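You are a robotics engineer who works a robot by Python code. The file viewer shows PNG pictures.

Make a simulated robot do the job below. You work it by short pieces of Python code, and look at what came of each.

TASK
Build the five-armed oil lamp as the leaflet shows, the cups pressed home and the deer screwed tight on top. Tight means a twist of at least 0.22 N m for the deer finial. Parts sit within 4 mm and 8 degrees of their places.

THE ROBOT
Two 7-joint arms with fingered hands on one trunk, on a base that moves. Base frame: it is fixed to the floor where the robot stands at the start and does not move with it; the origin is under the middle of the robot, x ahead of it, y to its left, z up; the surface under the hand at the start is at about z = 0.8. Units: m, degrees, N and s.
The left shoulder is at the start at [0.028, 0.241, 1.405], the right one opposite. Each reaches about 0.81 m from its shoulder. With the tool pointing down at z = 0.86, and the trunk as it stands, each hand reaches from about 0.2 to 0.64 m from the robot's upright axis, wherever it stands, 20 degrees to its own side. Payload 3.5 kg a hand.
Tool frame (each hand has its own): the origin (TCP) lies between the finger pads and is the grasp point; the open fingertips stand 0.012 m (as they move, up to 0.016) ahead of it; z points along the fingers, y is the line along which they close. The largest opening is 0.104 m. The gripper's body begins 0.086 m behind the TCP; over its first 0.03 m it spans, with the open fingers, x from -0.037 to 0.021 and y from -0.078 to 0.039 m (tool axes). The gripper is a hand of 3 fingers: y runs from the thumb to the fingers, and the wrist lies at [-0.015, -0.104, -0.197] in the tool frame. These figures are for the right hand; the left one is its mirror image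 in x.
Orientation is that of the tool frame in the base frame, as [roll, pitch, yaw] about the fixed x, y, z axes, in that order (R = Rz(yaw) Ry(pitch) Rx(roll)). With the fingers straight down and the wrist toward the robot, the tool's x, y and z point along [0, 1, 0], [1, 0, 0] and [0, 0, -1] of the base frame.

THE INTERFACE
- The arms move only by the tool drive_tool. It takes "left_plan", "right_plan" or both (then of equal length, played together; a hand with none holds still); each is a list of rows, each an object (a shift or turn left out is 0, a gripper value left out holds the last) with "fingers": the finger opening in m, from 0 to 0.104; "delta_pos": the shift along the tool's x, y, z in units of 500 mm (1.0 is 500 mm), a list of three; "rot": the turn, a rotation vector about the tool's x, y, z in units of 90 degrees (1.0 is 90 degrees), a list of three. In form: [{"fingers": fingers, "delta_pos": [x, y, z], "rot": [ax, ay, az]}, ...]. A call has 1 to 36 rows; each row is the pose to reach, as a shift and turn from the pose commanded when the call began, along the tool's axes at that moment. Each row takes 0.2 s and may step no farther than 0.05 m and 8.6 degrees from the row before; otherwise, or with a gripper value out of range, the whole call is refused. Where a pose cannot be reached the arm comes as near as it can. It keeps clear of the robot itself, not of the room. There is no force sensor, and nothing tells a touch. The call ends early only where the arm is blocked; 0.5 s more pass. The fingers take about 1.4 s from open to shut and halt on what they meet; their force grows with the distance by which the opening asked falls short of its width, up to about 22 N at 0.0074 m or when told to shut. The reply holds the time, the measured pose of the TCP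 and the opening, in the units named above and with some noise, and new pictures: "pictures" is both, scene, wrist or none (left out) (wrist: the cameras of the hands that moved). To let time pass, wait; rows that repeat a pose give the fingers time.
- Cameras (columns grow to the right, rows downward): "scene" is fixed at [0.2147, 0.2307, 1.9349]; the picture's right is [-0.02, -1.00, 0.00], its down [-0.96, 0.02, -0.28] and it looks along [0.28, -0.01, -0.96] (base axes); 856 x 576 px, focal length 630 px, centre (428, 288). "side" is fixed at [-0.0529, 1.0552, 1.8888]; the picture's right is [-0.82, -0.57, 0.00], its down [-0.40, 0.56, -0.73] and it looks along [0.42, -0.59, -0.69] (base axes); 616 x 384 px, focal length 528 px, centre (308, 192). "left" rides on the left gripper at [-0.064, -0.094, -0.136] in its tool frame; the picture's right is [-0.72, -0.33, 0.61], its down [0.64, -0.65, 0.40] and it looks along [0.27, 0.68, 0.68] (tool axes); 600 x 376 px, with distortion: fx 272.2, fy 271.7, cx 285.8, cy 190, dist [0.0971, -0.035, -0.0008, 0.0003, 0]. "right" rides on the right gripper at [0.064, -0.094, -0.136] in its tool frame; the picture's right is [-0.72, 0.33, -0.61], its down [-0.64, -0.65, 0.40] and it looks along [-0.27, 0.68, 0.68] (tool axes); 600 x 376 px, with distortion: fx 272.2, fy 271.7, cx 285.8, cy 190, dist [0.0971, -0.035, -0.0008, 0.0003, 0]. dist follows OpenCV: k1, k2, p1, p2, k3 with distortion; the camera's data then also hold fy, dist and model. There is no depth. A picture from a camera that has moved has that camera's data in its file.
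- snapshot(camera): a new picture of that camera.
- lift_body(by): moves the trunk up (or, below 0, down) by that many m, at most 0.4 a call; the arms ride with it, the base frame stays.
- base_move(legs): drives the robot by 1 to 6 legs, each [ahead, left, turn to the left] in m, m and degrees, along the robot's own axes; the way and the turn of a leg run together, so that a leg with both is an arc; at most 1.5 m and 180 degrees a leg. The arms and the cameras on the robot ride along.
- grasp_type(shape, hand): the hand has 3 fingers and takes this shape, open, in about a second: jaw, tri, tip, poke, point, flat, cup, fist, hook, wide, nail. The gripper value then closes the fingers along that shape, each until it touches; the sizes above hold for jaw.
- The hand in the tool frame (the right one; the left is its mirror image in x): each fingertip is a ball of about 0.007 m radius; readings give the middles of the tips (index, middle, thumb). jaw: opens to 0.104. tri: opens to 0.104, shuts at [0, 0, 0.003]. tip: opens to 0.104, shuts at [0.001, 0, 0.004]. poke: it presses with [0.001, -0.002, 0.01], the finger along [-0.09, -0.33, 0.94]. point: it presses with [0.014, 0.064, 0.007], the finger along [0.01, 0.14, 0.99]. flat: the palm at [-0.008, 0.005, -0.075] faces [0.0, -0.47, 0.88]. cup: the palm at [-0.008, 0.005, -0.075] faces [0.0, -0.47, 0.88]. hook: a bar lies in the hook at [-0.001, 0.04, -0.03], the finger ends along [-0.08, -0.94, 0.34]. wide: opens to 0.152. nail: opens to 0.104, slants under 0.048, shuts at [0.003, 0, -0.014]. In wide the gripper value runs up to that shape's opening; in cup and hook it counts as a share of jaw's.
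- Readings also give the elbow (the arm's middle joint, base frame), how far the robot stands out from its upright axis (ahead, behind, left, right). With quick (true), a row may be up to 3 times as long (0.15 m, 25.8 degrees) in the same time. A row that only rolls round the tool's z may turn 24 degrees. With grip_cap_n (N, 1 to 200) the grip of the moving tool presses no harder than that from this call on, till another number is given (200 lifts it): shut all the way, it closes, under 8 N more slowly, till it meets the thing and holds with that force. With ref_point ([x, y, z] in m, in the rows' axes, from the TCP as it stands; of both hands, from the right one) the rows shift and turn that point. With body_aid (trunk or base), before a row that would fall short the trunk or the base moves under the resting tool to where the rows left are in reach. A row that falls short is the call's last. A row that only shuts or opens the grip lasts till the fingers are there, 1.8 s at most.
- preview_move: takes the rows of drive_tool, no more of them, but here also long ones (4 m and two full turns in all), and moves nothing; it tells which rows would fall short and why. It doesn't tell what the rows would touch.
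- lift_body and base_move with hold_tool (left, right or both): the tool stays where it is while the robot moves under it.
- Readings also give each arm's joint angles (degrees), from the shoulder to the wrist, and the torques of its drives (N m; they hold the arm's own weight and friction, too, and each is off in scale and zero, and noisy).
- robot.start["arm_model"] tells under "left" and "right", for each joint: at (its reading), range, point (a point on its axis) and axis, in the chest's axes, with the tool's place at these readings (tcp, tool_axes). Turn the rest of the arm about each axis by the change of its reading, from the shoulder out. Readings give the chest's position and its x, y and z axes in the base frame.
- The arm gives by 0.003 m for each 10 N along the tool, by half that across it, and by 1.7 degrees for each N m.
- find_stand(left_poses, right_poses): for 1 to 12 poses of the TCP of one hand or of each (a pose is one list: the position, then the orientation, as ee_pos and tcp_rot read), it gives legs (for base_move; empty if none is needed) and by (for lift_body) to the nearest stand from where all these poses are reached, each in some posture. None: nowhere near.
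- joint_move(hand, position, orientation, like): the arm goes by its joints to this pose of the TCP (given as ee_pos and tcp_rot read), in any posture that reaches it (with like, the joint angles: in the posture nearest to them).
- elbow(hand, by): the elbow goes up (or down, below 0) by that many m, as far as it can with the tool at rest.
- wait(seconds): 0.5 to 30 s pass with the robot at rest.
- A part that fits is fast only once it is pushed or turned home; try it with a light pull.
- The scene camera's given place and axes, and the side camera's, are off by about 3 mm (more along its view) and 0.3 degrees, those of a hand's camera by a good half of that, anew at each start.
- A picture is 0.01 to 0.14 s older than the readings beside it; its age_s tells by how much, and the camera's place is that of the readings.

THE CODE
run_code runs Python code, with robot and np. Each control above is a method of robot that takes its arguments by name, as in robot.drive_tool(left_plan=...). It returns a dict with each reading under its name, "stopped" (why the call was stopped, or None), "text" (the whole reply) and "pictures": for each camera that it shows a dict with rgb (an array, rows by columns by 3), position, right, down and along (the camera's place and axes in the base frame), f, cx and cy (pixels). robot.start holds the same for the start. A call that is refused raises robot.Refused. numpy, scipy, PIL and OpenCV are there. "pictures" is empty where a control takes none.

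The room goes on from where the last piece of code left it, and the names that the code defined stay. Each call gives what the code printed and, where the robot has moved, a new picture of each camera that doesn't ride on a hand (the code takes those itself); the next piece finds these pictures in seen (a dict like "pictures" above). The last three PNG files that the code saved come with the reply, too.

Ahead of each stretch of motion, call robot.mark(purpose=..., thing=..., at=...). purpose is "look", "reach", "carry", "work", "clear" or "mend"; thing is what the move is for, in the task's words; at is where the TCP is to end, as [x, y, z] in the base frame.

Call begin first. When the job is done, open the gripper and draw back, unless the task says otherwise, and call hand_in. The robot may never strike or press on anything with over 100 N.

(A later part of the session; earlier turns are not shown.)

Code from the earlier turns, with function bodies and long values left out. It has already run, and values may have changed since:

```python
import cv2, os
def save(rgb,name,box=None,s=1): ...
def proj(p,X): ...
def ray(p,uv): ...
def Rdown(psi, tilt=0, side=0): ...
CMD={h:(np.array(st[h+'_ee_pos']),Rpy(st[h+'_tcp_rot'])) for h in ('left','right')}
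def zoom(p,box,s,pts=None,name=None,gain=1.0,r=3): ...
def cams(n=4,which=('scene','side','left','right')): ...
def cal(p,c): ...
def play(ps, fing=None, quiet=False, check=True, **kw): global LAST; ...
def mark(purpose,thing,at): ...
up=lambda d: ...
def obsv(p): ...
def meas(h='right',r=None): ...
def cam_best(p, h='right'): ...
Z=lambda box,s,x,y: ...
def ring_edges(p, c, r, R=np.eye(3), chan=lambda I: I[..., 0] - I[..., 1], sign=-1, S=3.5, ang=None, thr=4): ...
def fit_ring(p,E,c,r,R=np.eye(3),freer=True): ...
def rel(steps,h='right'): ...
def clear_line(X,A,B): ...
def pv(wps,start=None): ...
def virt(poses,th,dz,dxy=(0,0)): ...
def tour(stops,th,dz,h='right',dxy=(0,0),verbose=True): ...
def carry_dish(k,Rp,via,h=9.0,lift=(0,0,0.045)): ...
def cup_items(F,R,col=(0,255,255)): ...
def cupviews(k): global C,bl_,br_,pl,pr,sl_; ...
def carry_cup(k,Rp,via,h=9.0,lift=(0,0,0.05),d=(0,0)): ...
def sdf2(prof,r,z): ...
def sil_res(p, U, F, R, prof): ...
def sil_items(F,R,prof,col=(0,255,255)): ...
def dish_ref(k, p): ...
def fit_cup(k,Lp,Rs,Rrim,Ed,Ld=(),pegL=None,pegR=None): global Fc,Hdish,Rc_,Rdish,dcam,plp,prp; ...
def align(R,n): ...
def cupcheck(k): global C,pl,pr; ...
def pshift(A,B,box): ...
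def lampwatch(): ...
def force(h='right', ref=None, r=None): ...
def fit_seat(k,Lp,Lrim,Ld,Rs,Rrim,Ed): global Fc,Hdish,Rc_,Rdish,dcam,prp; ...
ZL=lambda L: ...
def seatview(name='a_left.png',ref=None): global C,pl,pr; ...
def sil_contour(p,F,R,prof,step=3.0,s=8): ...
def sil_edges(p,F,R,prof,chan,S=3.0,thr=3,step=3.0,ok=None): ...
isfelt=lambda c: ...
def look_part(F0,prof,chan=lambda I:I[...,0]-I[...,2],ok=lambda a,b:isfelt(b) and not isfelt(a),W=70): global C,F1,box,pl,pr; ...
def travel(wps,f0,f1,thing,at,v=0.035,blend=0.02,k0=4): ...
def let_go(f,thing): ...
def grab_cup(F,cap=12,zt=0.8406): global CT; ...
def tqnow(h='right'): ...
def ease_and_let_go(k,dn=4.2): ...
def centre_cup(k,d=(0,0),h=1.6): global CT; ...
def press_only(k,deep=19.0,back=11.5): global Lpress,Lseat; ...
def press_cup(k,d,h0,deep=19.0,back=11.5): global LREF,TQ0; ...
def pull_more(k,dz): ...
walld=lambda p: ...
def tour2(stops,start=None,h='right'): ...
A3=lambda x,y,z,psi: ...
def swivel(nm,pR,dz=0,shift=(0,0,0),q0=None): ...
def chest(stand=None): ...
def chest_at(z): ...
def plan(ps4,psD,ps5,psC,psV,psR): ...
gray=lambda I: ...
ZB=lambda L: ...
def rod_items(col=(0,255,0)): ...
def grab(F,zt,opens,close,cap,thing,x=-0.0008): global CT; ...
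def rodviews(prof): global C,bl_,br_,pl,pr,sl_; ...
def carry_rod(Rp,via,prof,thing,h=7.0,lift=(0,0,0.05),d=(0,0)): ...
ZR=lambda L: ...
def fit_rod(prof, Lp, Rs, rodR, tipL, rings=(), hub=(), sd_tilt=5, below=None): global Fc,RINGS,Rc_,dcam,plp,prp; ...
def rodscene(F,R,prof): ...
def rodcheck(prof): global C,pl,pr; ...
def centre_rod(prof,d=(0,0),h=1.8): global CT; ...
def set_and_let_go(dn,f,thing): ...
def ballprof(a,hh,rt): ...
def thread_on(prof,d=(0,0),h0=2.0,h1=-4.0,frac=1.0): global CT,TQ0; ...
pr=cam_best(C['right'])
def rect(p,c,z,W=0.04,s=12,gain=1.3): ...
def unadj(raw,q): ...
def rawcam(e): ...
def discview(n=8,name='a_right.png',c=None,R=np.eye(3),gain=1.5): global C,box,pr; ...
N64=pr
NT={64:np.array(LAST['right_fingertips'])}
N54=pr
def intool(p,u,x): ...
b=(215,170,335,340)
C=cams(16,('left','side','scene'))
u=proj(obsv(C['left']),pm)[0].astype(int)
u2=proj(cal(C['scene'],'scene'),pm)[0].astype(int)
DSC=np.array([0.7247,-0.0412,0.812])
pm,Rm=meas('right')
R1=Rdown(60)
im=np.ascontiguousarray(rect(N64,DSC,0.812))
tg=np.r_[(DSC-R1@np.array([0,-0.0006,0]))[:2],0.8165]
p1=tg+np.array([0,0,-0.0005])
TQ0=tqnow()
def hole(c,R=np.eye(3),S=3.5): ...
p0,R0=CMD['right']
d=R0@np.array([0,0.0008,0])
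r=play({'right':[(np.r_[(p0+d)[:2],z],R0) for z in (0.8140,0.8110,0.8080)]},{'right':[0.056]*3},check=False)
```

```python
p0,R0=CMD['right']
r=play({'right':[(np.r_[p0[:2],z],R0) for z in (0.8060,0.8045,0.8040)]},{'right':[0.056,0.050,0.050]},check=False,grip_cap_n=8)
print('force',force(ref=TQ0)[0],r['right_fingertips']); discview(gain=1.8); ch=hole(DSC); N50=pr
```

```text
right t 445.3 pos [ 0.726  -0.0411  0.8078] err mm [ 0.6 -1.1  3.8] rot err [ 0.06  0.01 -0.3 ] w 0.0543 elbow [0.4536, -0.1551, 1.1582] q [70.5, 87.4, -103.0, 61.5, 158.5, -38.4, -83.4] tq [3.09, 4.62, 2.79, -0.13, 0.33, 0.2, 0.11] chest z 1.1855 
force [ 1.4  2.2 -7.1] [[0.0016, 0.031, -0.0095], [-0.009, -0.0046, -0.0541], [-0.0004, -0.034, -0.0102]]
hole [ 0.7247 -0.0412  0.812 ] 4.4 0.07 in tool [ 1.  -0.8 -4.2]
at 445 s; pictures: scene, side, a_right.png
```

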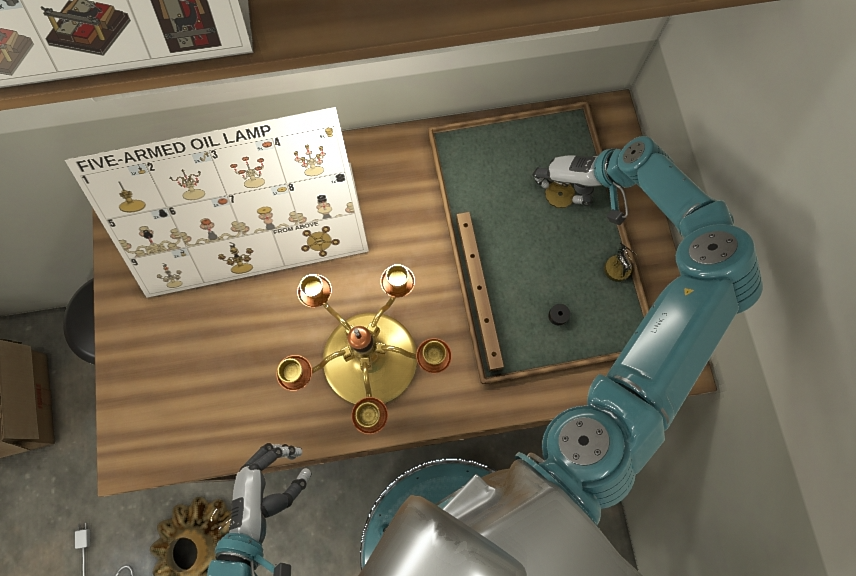

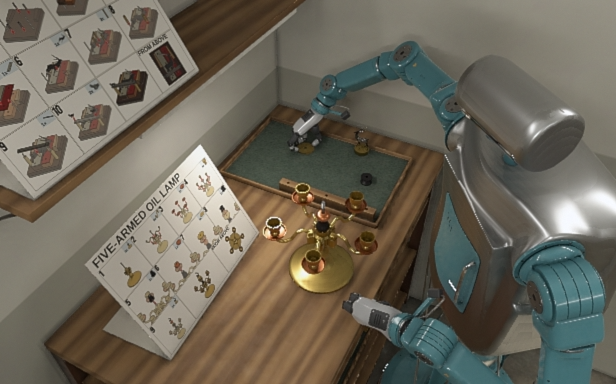

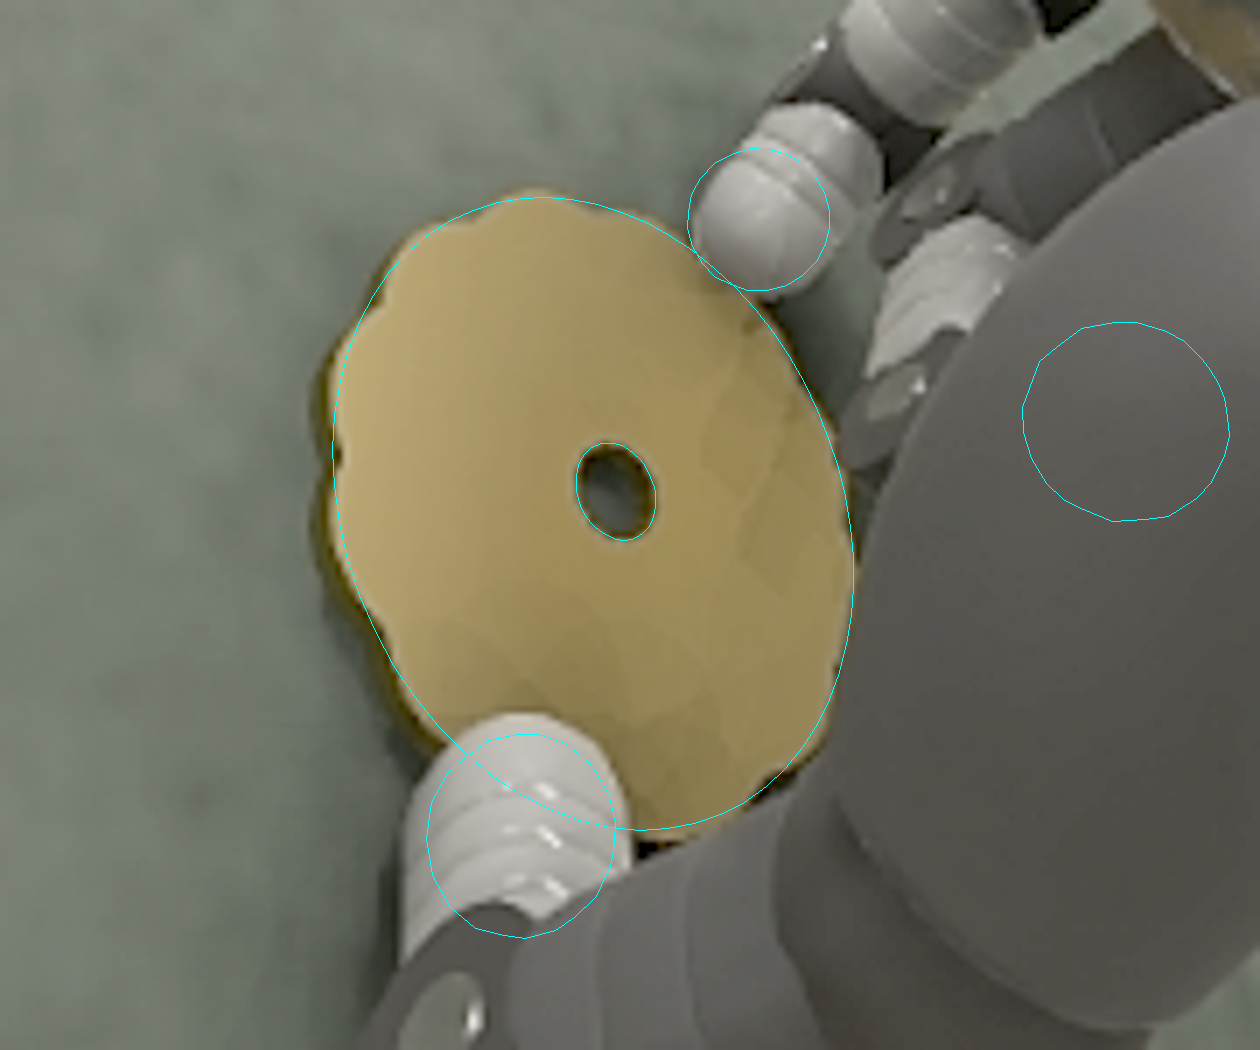

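```python
p0,R0=CMD['right']
r=play({'right':[(p0-up(0.001),R0)]*2},{'right':[0.038,0.038]},check=False,grip_cap_n=8)
print('force',force(ref=TQ0)[0],r['right_fingertips']); discview(gain=1.8); ch=hole(DSC); G0=pr
```

```text
right t 445.8 pos [ 0.726  -0.041   0.8074] err mm [ 0.6 -1.   4.4] rot err [ 0.1  -0.04 -0.29] w 0.0542 elbow [0.4534, -0.1528, 1.1574] q [70.4, 87.2, -103.0, 61.3, 158.8, -38.4, -83.6] tq [2.85, 3.84, 2.55, -0.22, 0.32, 0.02, 0.14] chest z 1.1856 
force [ 0.6  2.2 -7. ] [[0.0002, 0.0305, -0.0093], [-0.009, -0.0046, -0.0541], [-0.0004, -0.034, -0.0102]]
hole [ 0.7247 -0.0412  0.812 ] 4.37 0.05 in tool [ 1.  -0.8 -4.6]
at 446 s; pictures: scene, side, a_right.png
```

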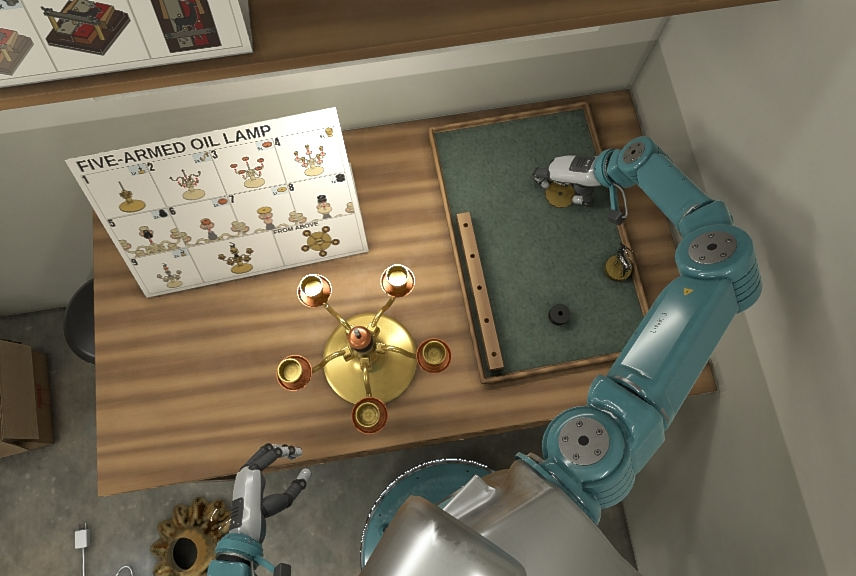

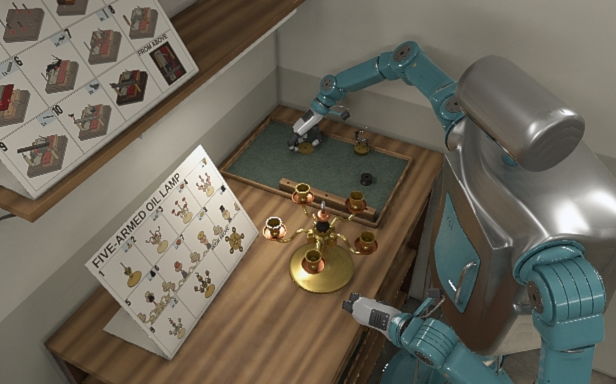

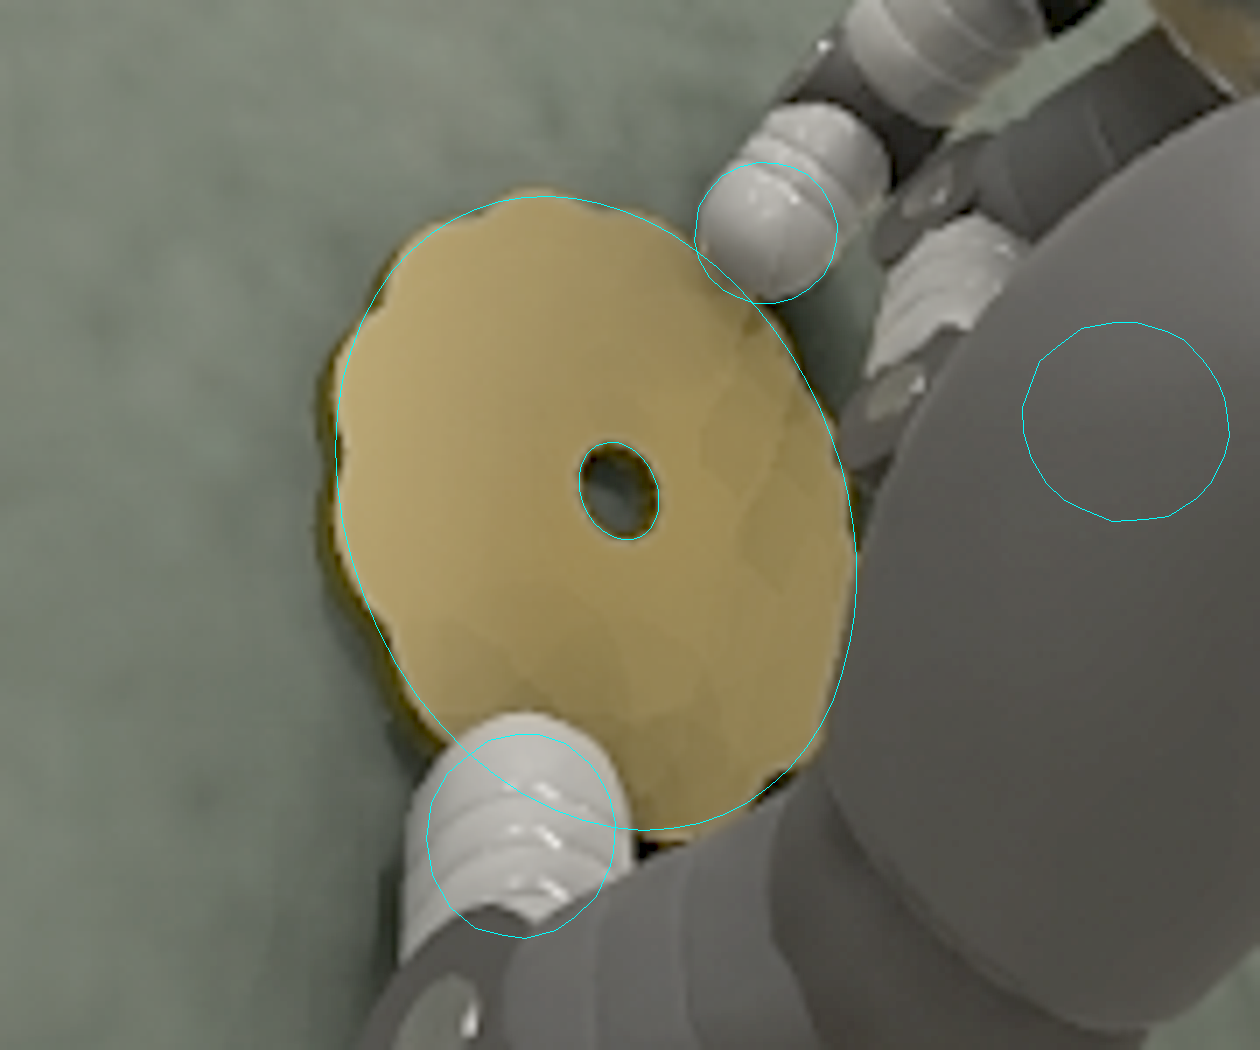

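```python
p0,R0=CMD['right']
r=play({'right':[(p0,R0)]*2},{'right':[0.030,0.030]},check=False,grip_cap_n=14)
print('force',force(ref=TQ0)[0],r['right_fingertips']); discview(gain=1.8); ch=hole(DSC); G0=pr
```

```text
right t 446.5 pos [ 0.7261 -0.041   0.8073] err mm [ 0.7 -1.   4.3] rot err [ 0.05 -0.   -0.28] w 0.0538 elbow [0.4534, -0.1528, 1.1574] q [70.4, 87.2, -103.0, 61.3, 158.7, -38.4, -83.6] tq [3.15, 4.3, 2.48, -0.04, 0.25, 0.12, 0.15] chest z 1.1855 
force [ 0.9  2.2 -7.5] [[-0.0007, 0.031, -0.0102], [-0.0094, -0.0035, -0.0527], [-0.0004, -0.034, -0.0102]]
hole [ 0.7248 -0.0413  0.812 ] 4.37 0.04 in tool [ 1.  -0.9 -4.7]
at 447 s; pictures: scene, side, a_right.png
```

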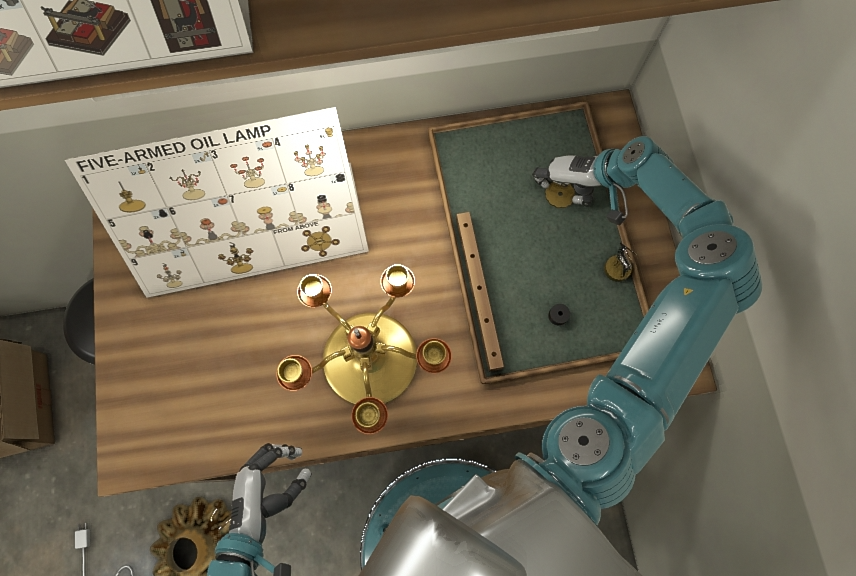

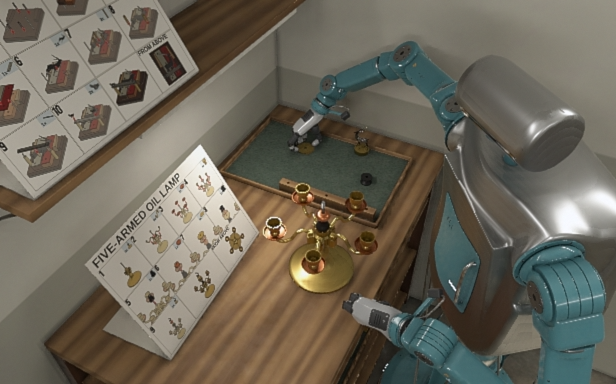

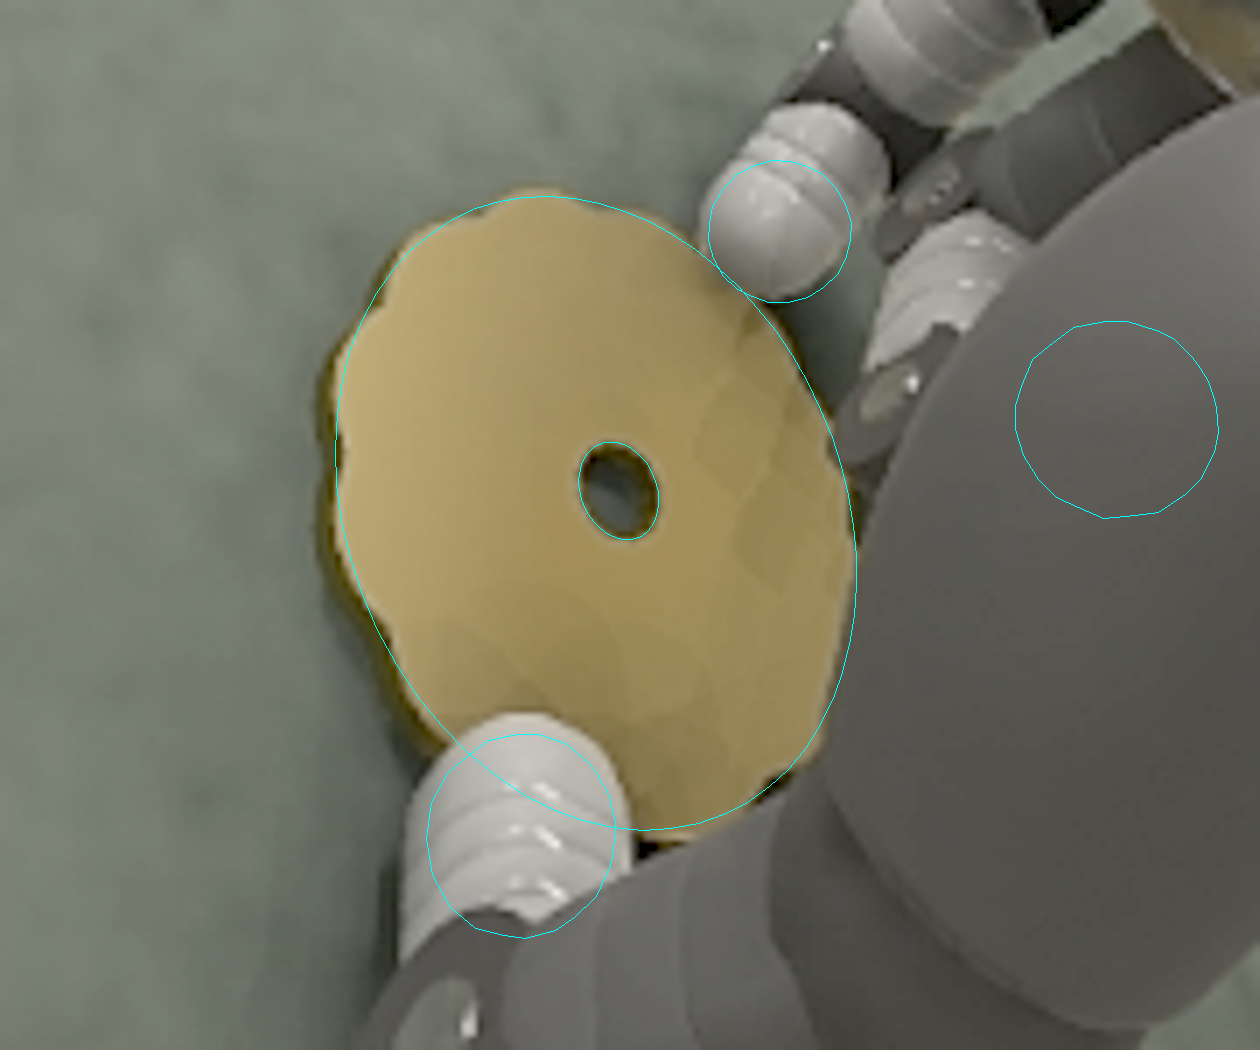

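```python
mark('carry','brass scalloped disc',(0.414,0.3275,1.0))
r=play({'right':rel([(0,0,2.5),(0,0,5),(0,0,9),(0,0,15)])},check=False); print(r['right_fingertips'])
discview(gain=1.8); G1=pr
print('hole shift px',pshift(G0['rgb'],G1['rgb'],(263,225,293,255)))
```

```text
right t 447.8 pos [ 0.7253 -0.0415  0.816 ] err mm [-0.1 -1.5 -2. ] rot err [ 0.19  0.05 -0.22] w 0.0515 elbow [0.4497, -0.1591, 1.1633] q [71.4, 88.7, -102.0, 63.0, 155.7, -38.9, -81.1] tq [4.76, 6.87, 4.0, -1.42, 0.48, -0.06, 0.15] chest z 1.186 
[[0.0002, 0.0282, -0.0128], [-0.0084, -0.0036, -0.0521], [0.0004, -0.0289, -0.0122]]
hole shift px [nan nan]
at 448 s; pictures: scene, side, a_right.png
```

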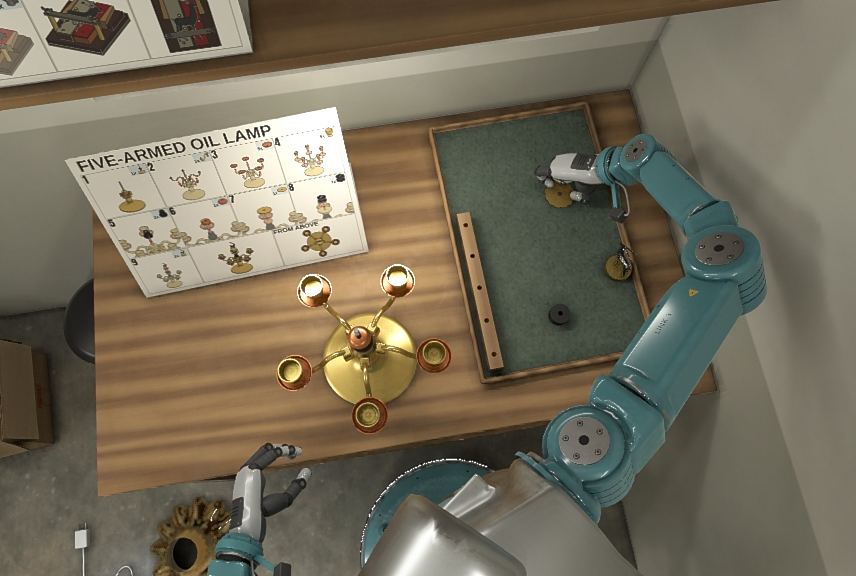

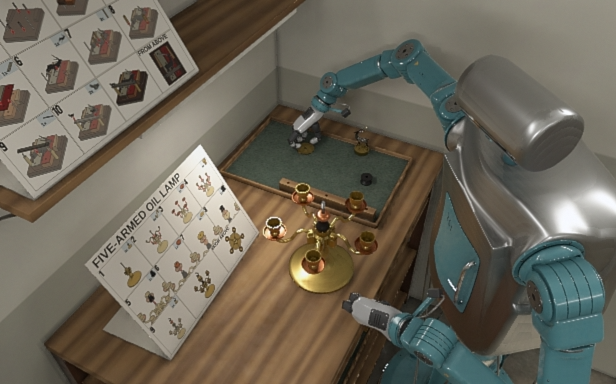

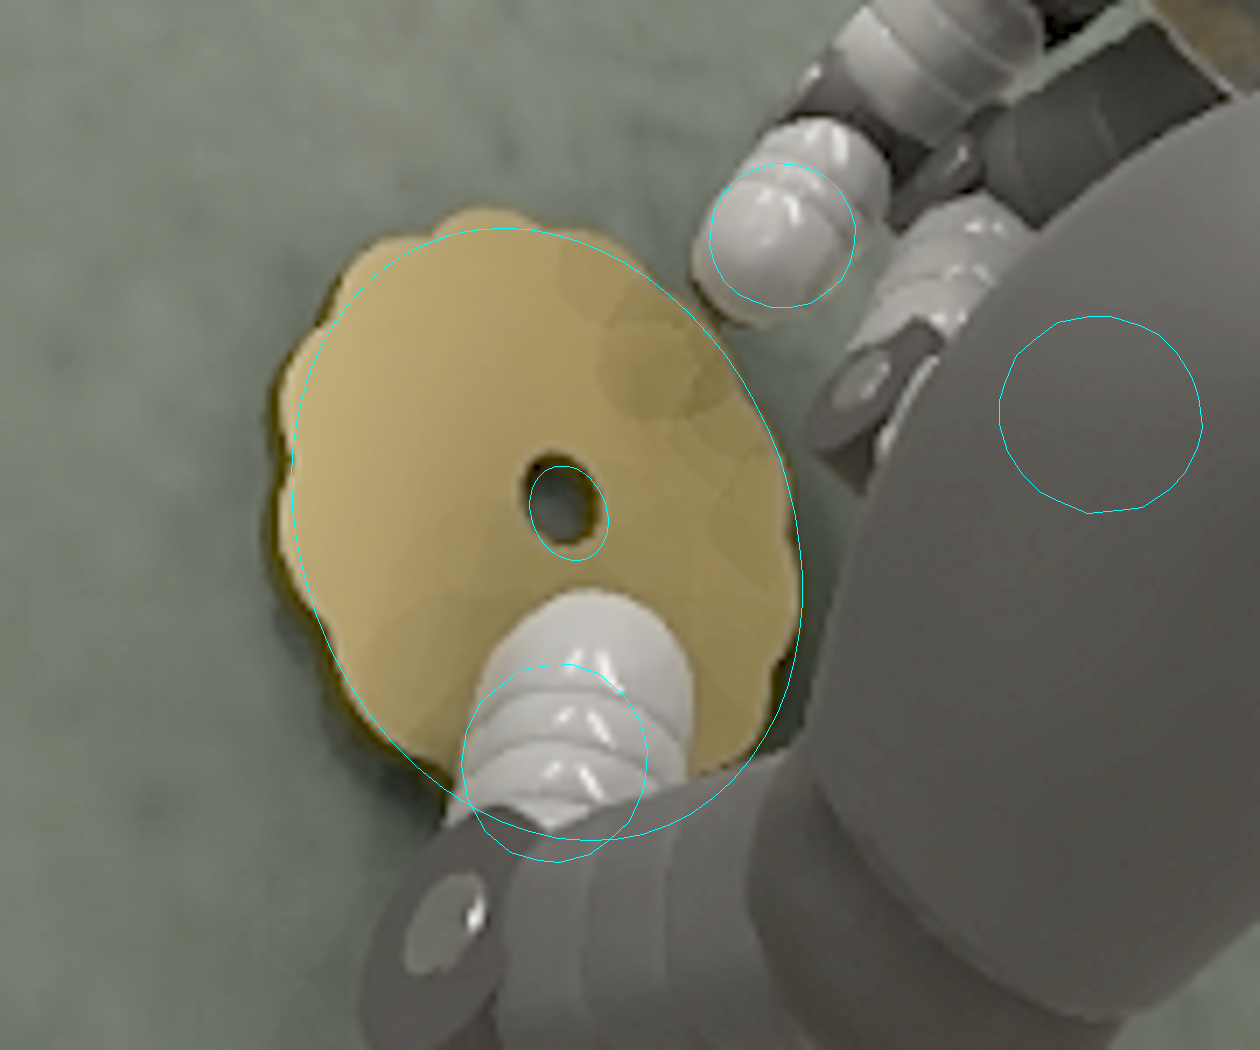

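```python
r=robot.snapshot(camera='right'); print(r['text'])
C=cams(20,('right','scene')); pr=cam_best(C['right'])
zoom(pr,(265,175,335,245),14,name='a_right.png',gain=2)
u2=proj(cal(C['scene'],'scene'),meas('right')[0])[0].astype(int)
zoom(C['scene'],(u2[0]-35,u2[1]-35,u2[0]+35,u2[1]+30),14,gain=1.6,name='a_left.png')
```

```text
taken
at 448 s; pictures: a_right.png, a_left.png
```

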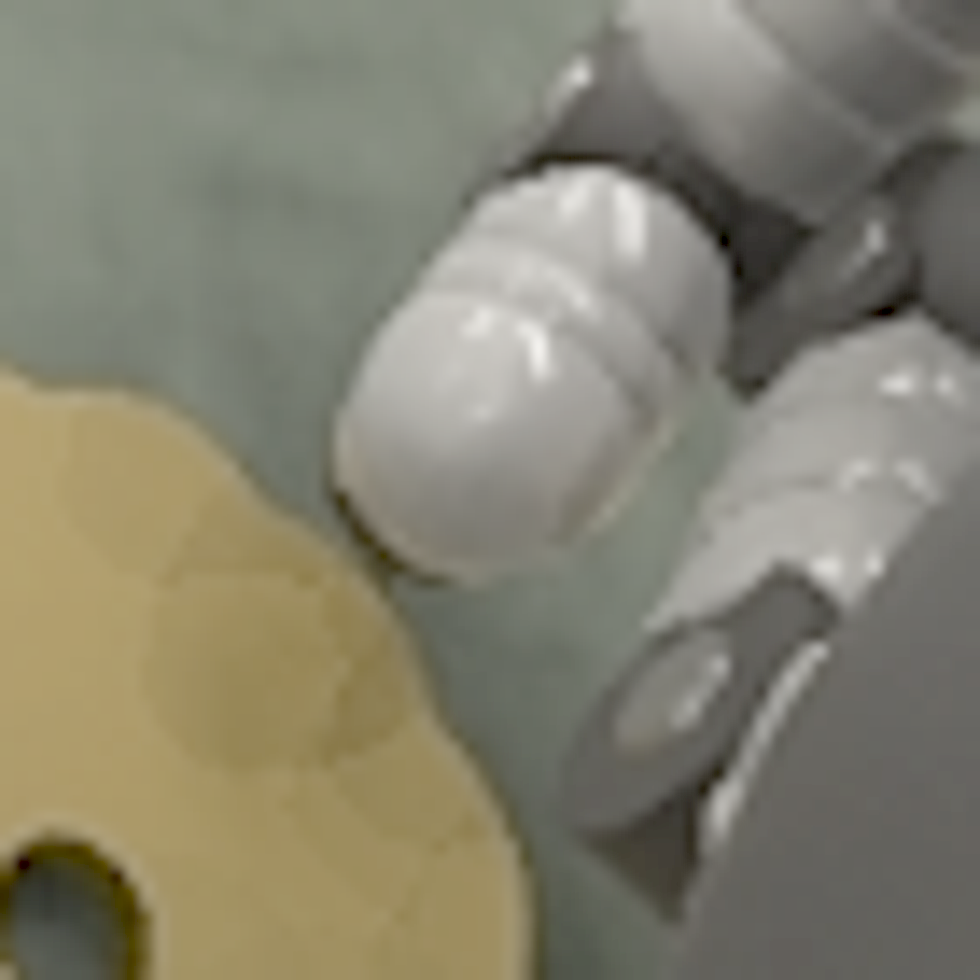

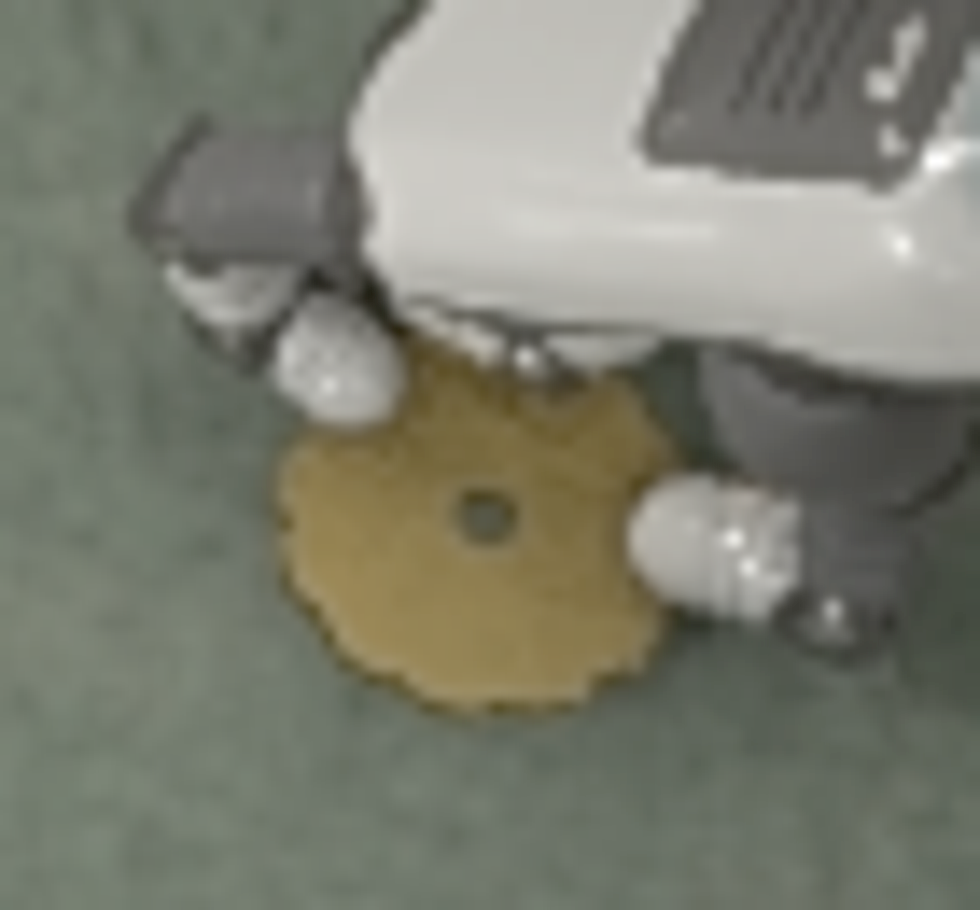

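```python
DSC=hole(DSC+np.array([0,0.001,0])); p0,R0=CMD['right']; pm,Rm=meas('right')
im=np.ascontiguousarray(rect(pr,DSC,0.812)); 
for t in (60,240): cv2.line(im,(480,480),(int(480-400*np.sin(np.radians(t))),int(480-400*np.cos(np.radians(t)))),(0,255,255),1)
save(im,'a_disc.png')
d=(DSC-Rm@np.array([0,-0.0008,0])-pm); d[2]=0; print(d*1000); p1=p0+d
mark('mend','brass scalloped disc',np.r_[DSC[:2],0.808])
r=play({'right':[(np.r_[p1[:2],0.818],R0)]},{'right':[0.061]},check=False,grip_cap_n=200,quiet=True)
r=play({'right':[(np.r_[p1[:2],z],R0) for z in (0.8150,0.8115,0.8085)]},{'right':[0.061,0.056,0.056]},check=False)
print('force',force(ref=TQ0)[0],r['right_fingertips']); discview(gain=1.8); ch=hole(DSC)
```

```text
hole [ 0.7238 -0.04    0.812 ] 4.41 0.05 in tool [2.  0.6 4. ]
[-1.0504  2.1897  0.    ]
right t 450.2 pos [ 0.7242 -0.0372  0.8095] err mm [-0.1  0.6  1. ] rot err [ 0.14  0.17 -0.2 ] w 0.0555 elbow [0.4525, -0.1549, 1.1599] q [70.4, 87.8, -102.3, 62.7, 157.3, -38.0, -82.3] tq [4.15, 6.81, 3.57, -1.21, 0.48, 0.1, 0.15] chest z 1.186 
force [-0.1 -0.  -0.9] [[0.0001, 0.0354, -0.008], [-0.0089, -0.0037, -0.0468], [0.0006, -0.0358, -0.0101]]
hole [ 0.7246 -0.0381  0.812 ] 4.38 0.07 in tool [-0.8 -0.6 -2.5]
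at 450 s; pictures: scene, side, a_disc.png, a_right.png
```

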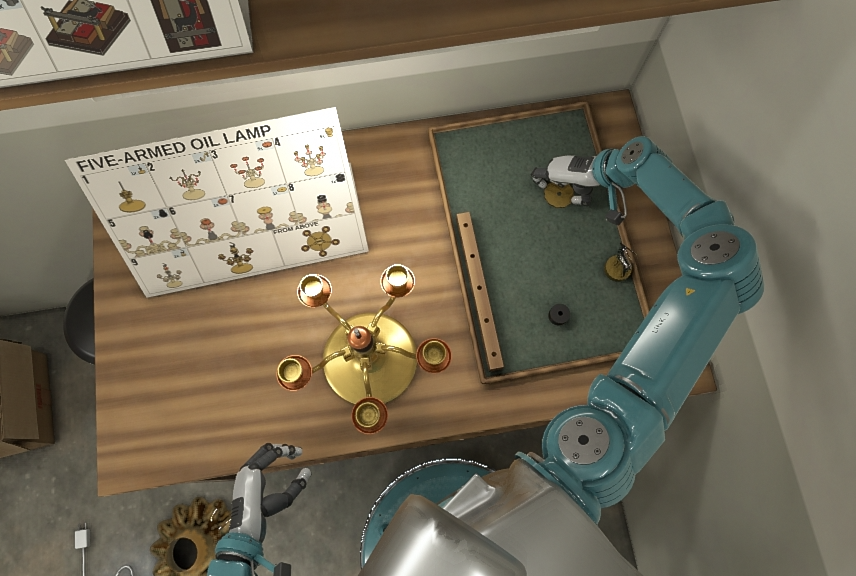

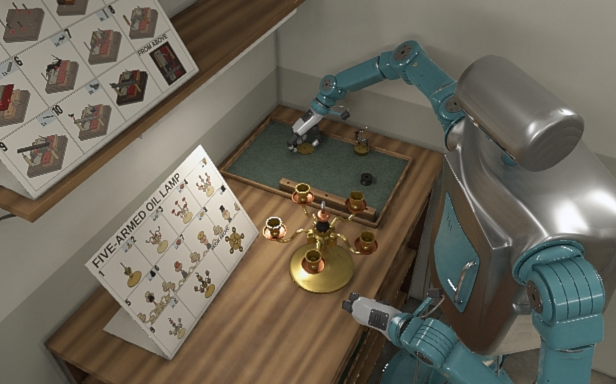

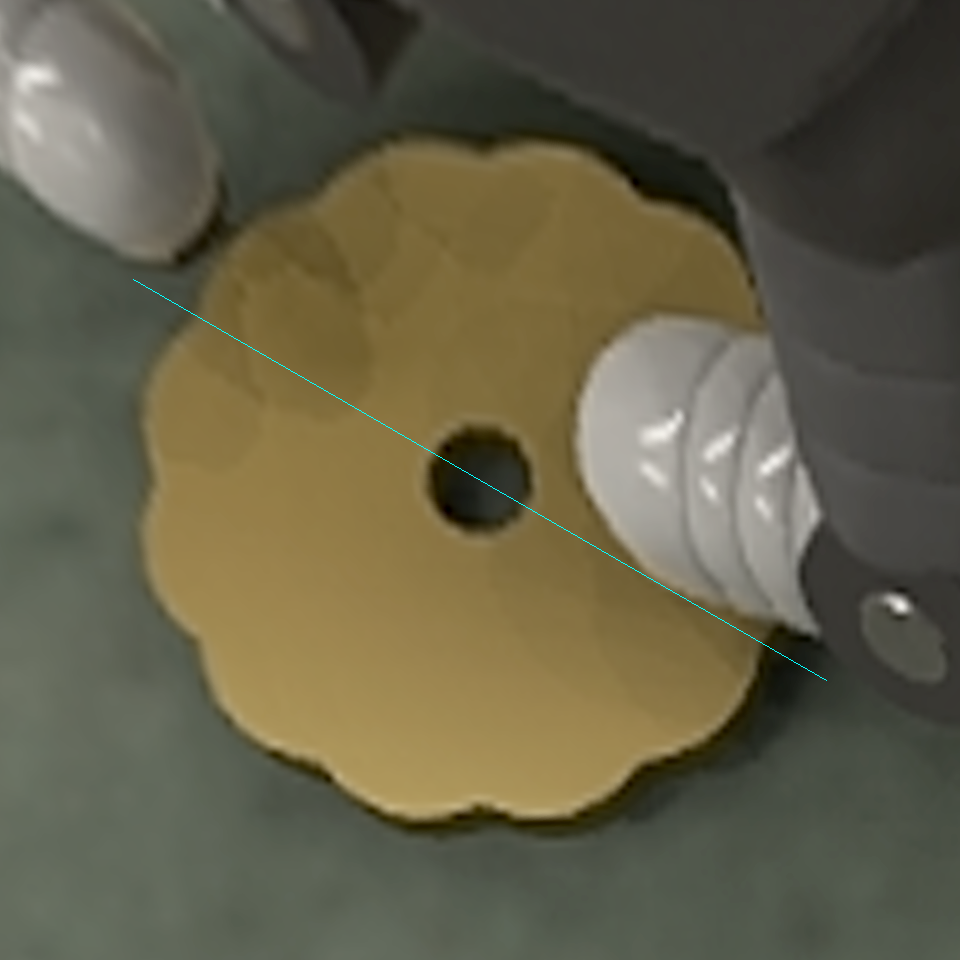

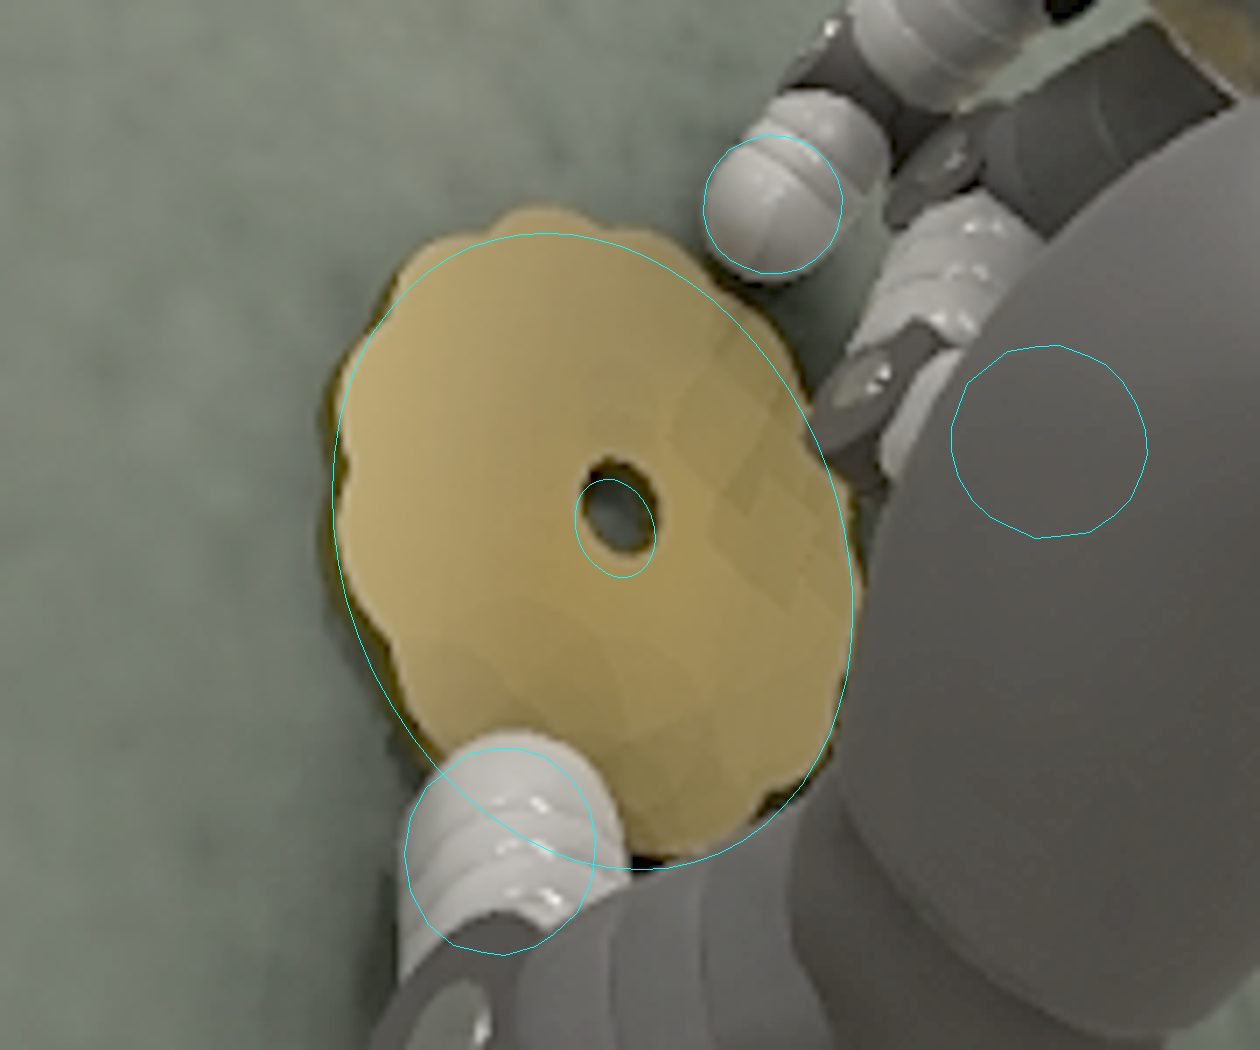

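```python
DSC=ch; p0,R0=CMD['right']; p1=p0+R0@np.array([-0.0008,0,0])
r=play({'right':[(np.r_[p1[:2],z],R0) for z in (0.8072,0.8068,0.8068)]},{'right':[0.050]*3},check=False)
print('force',force(ref=TQ0)[0],r['right_fingertips']); discview(gain=1.8); ch=hole(DSC)
```

```text
right t 451.3 pos [ 0.7247 -0.0387  0.8079] err mm [-0.4 -0.5  1.1] rot err [ 0.15  0.06 -0.18] w 0.0535 elbow [0.4525, -0.1549, 1.1599] q [70.1, 87.7, -102.3, 62.4, 158.0, -38.1, -82.9] tq [3.59, 6.39, 3.28, -1.09, 0.38, -0.1, 0.15] chest z 1.186 
force [-0.9 -0.2 -1.2] [[0.0014, 0.0303, -0.0101], [-0.0079, -0.0031, -0.0542], [0.0005, -0.0329, -0.0112]]
hole [ 0.7245 -0.0385  0.812 ] 4.32 0.04 in tool [ 0.3  0.2 -4.1]
at 451 s; pictures: scene, side, a_right.png
```

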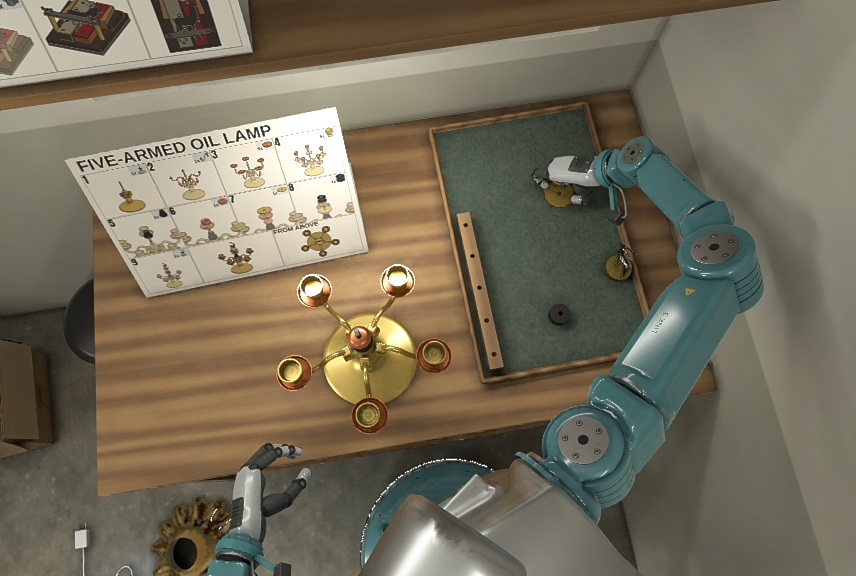

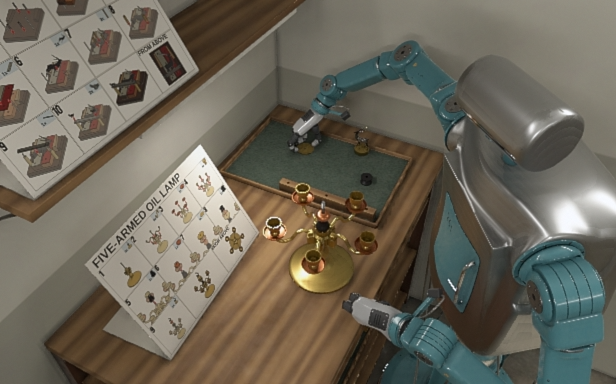

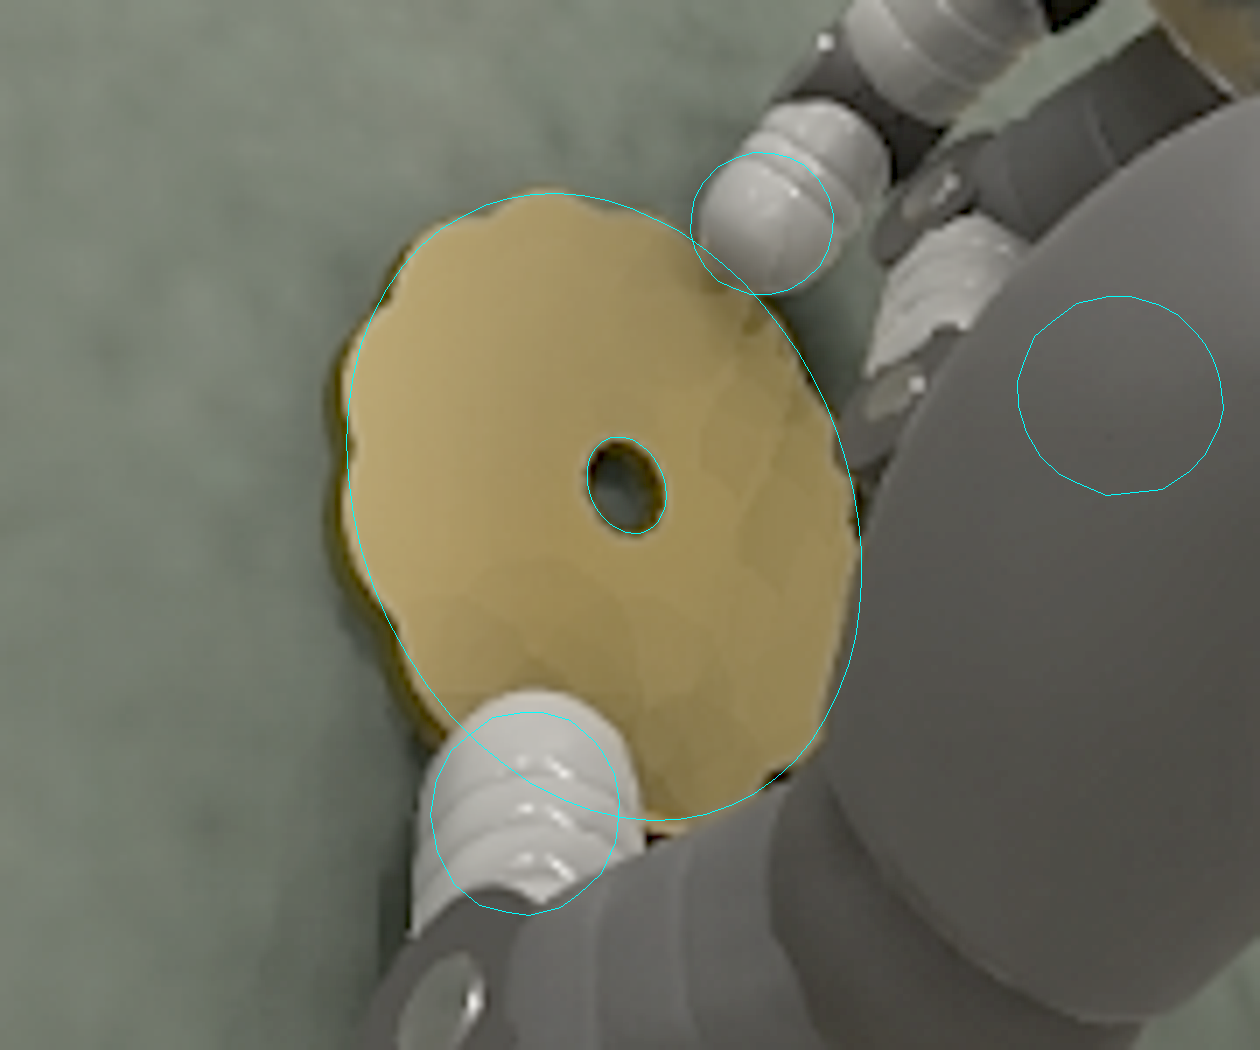

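```python
p0,R0=CMD['right']; GA=pr
r=play({'right':[(p0,R0)]*2},{'right':[0.044]*2},check=False)
print('force',force(ref=TQ0)[0],r['right_fingertips']); discview(gain=1.8); ch=hole(DSC); G0=pr
for nm,b in [('hole',(265,225,293,253)),('thumb',(250,265,285,290)),('index',(288,188,316,214))]: print(nm,pshift(GA['rgb'],G0['rgb'],b))
```

```text
right t 452.3 pos [ 0.7247 -0.0387  0.8079] err mm [-0.4 -0.5  1.1] rot err [ 0.16  0.13 -0.19] w 0.0534 elbow [0.4525, -0.1549, 1.1599] q [70.1, 87.7, -102.3, 62.3, 157.9, -38.1, -82.8] tq [4.36, 6.59, 3.25, -0.78, 0.22, -0.12, 0.21] chest z 1.186 
force [-1.3 -0.2 -1. ] [[0.0014, 0.0303, -0.0101], [-0.0088, -0.0033, -0.0555], [-0.0004, -0.0324, -0.0113]]
hole [ 0.7244 -0.0384  0.812 ] 4.34 0.05 in tool [ 0.4  0.2 -4.1]
hole [-0.0931 -0.1535]
thumb [ 0.1422 -0.0403]
index [-0.0961 -0.2518]
at 452 s; pictures: scene, side, a_right.png
```

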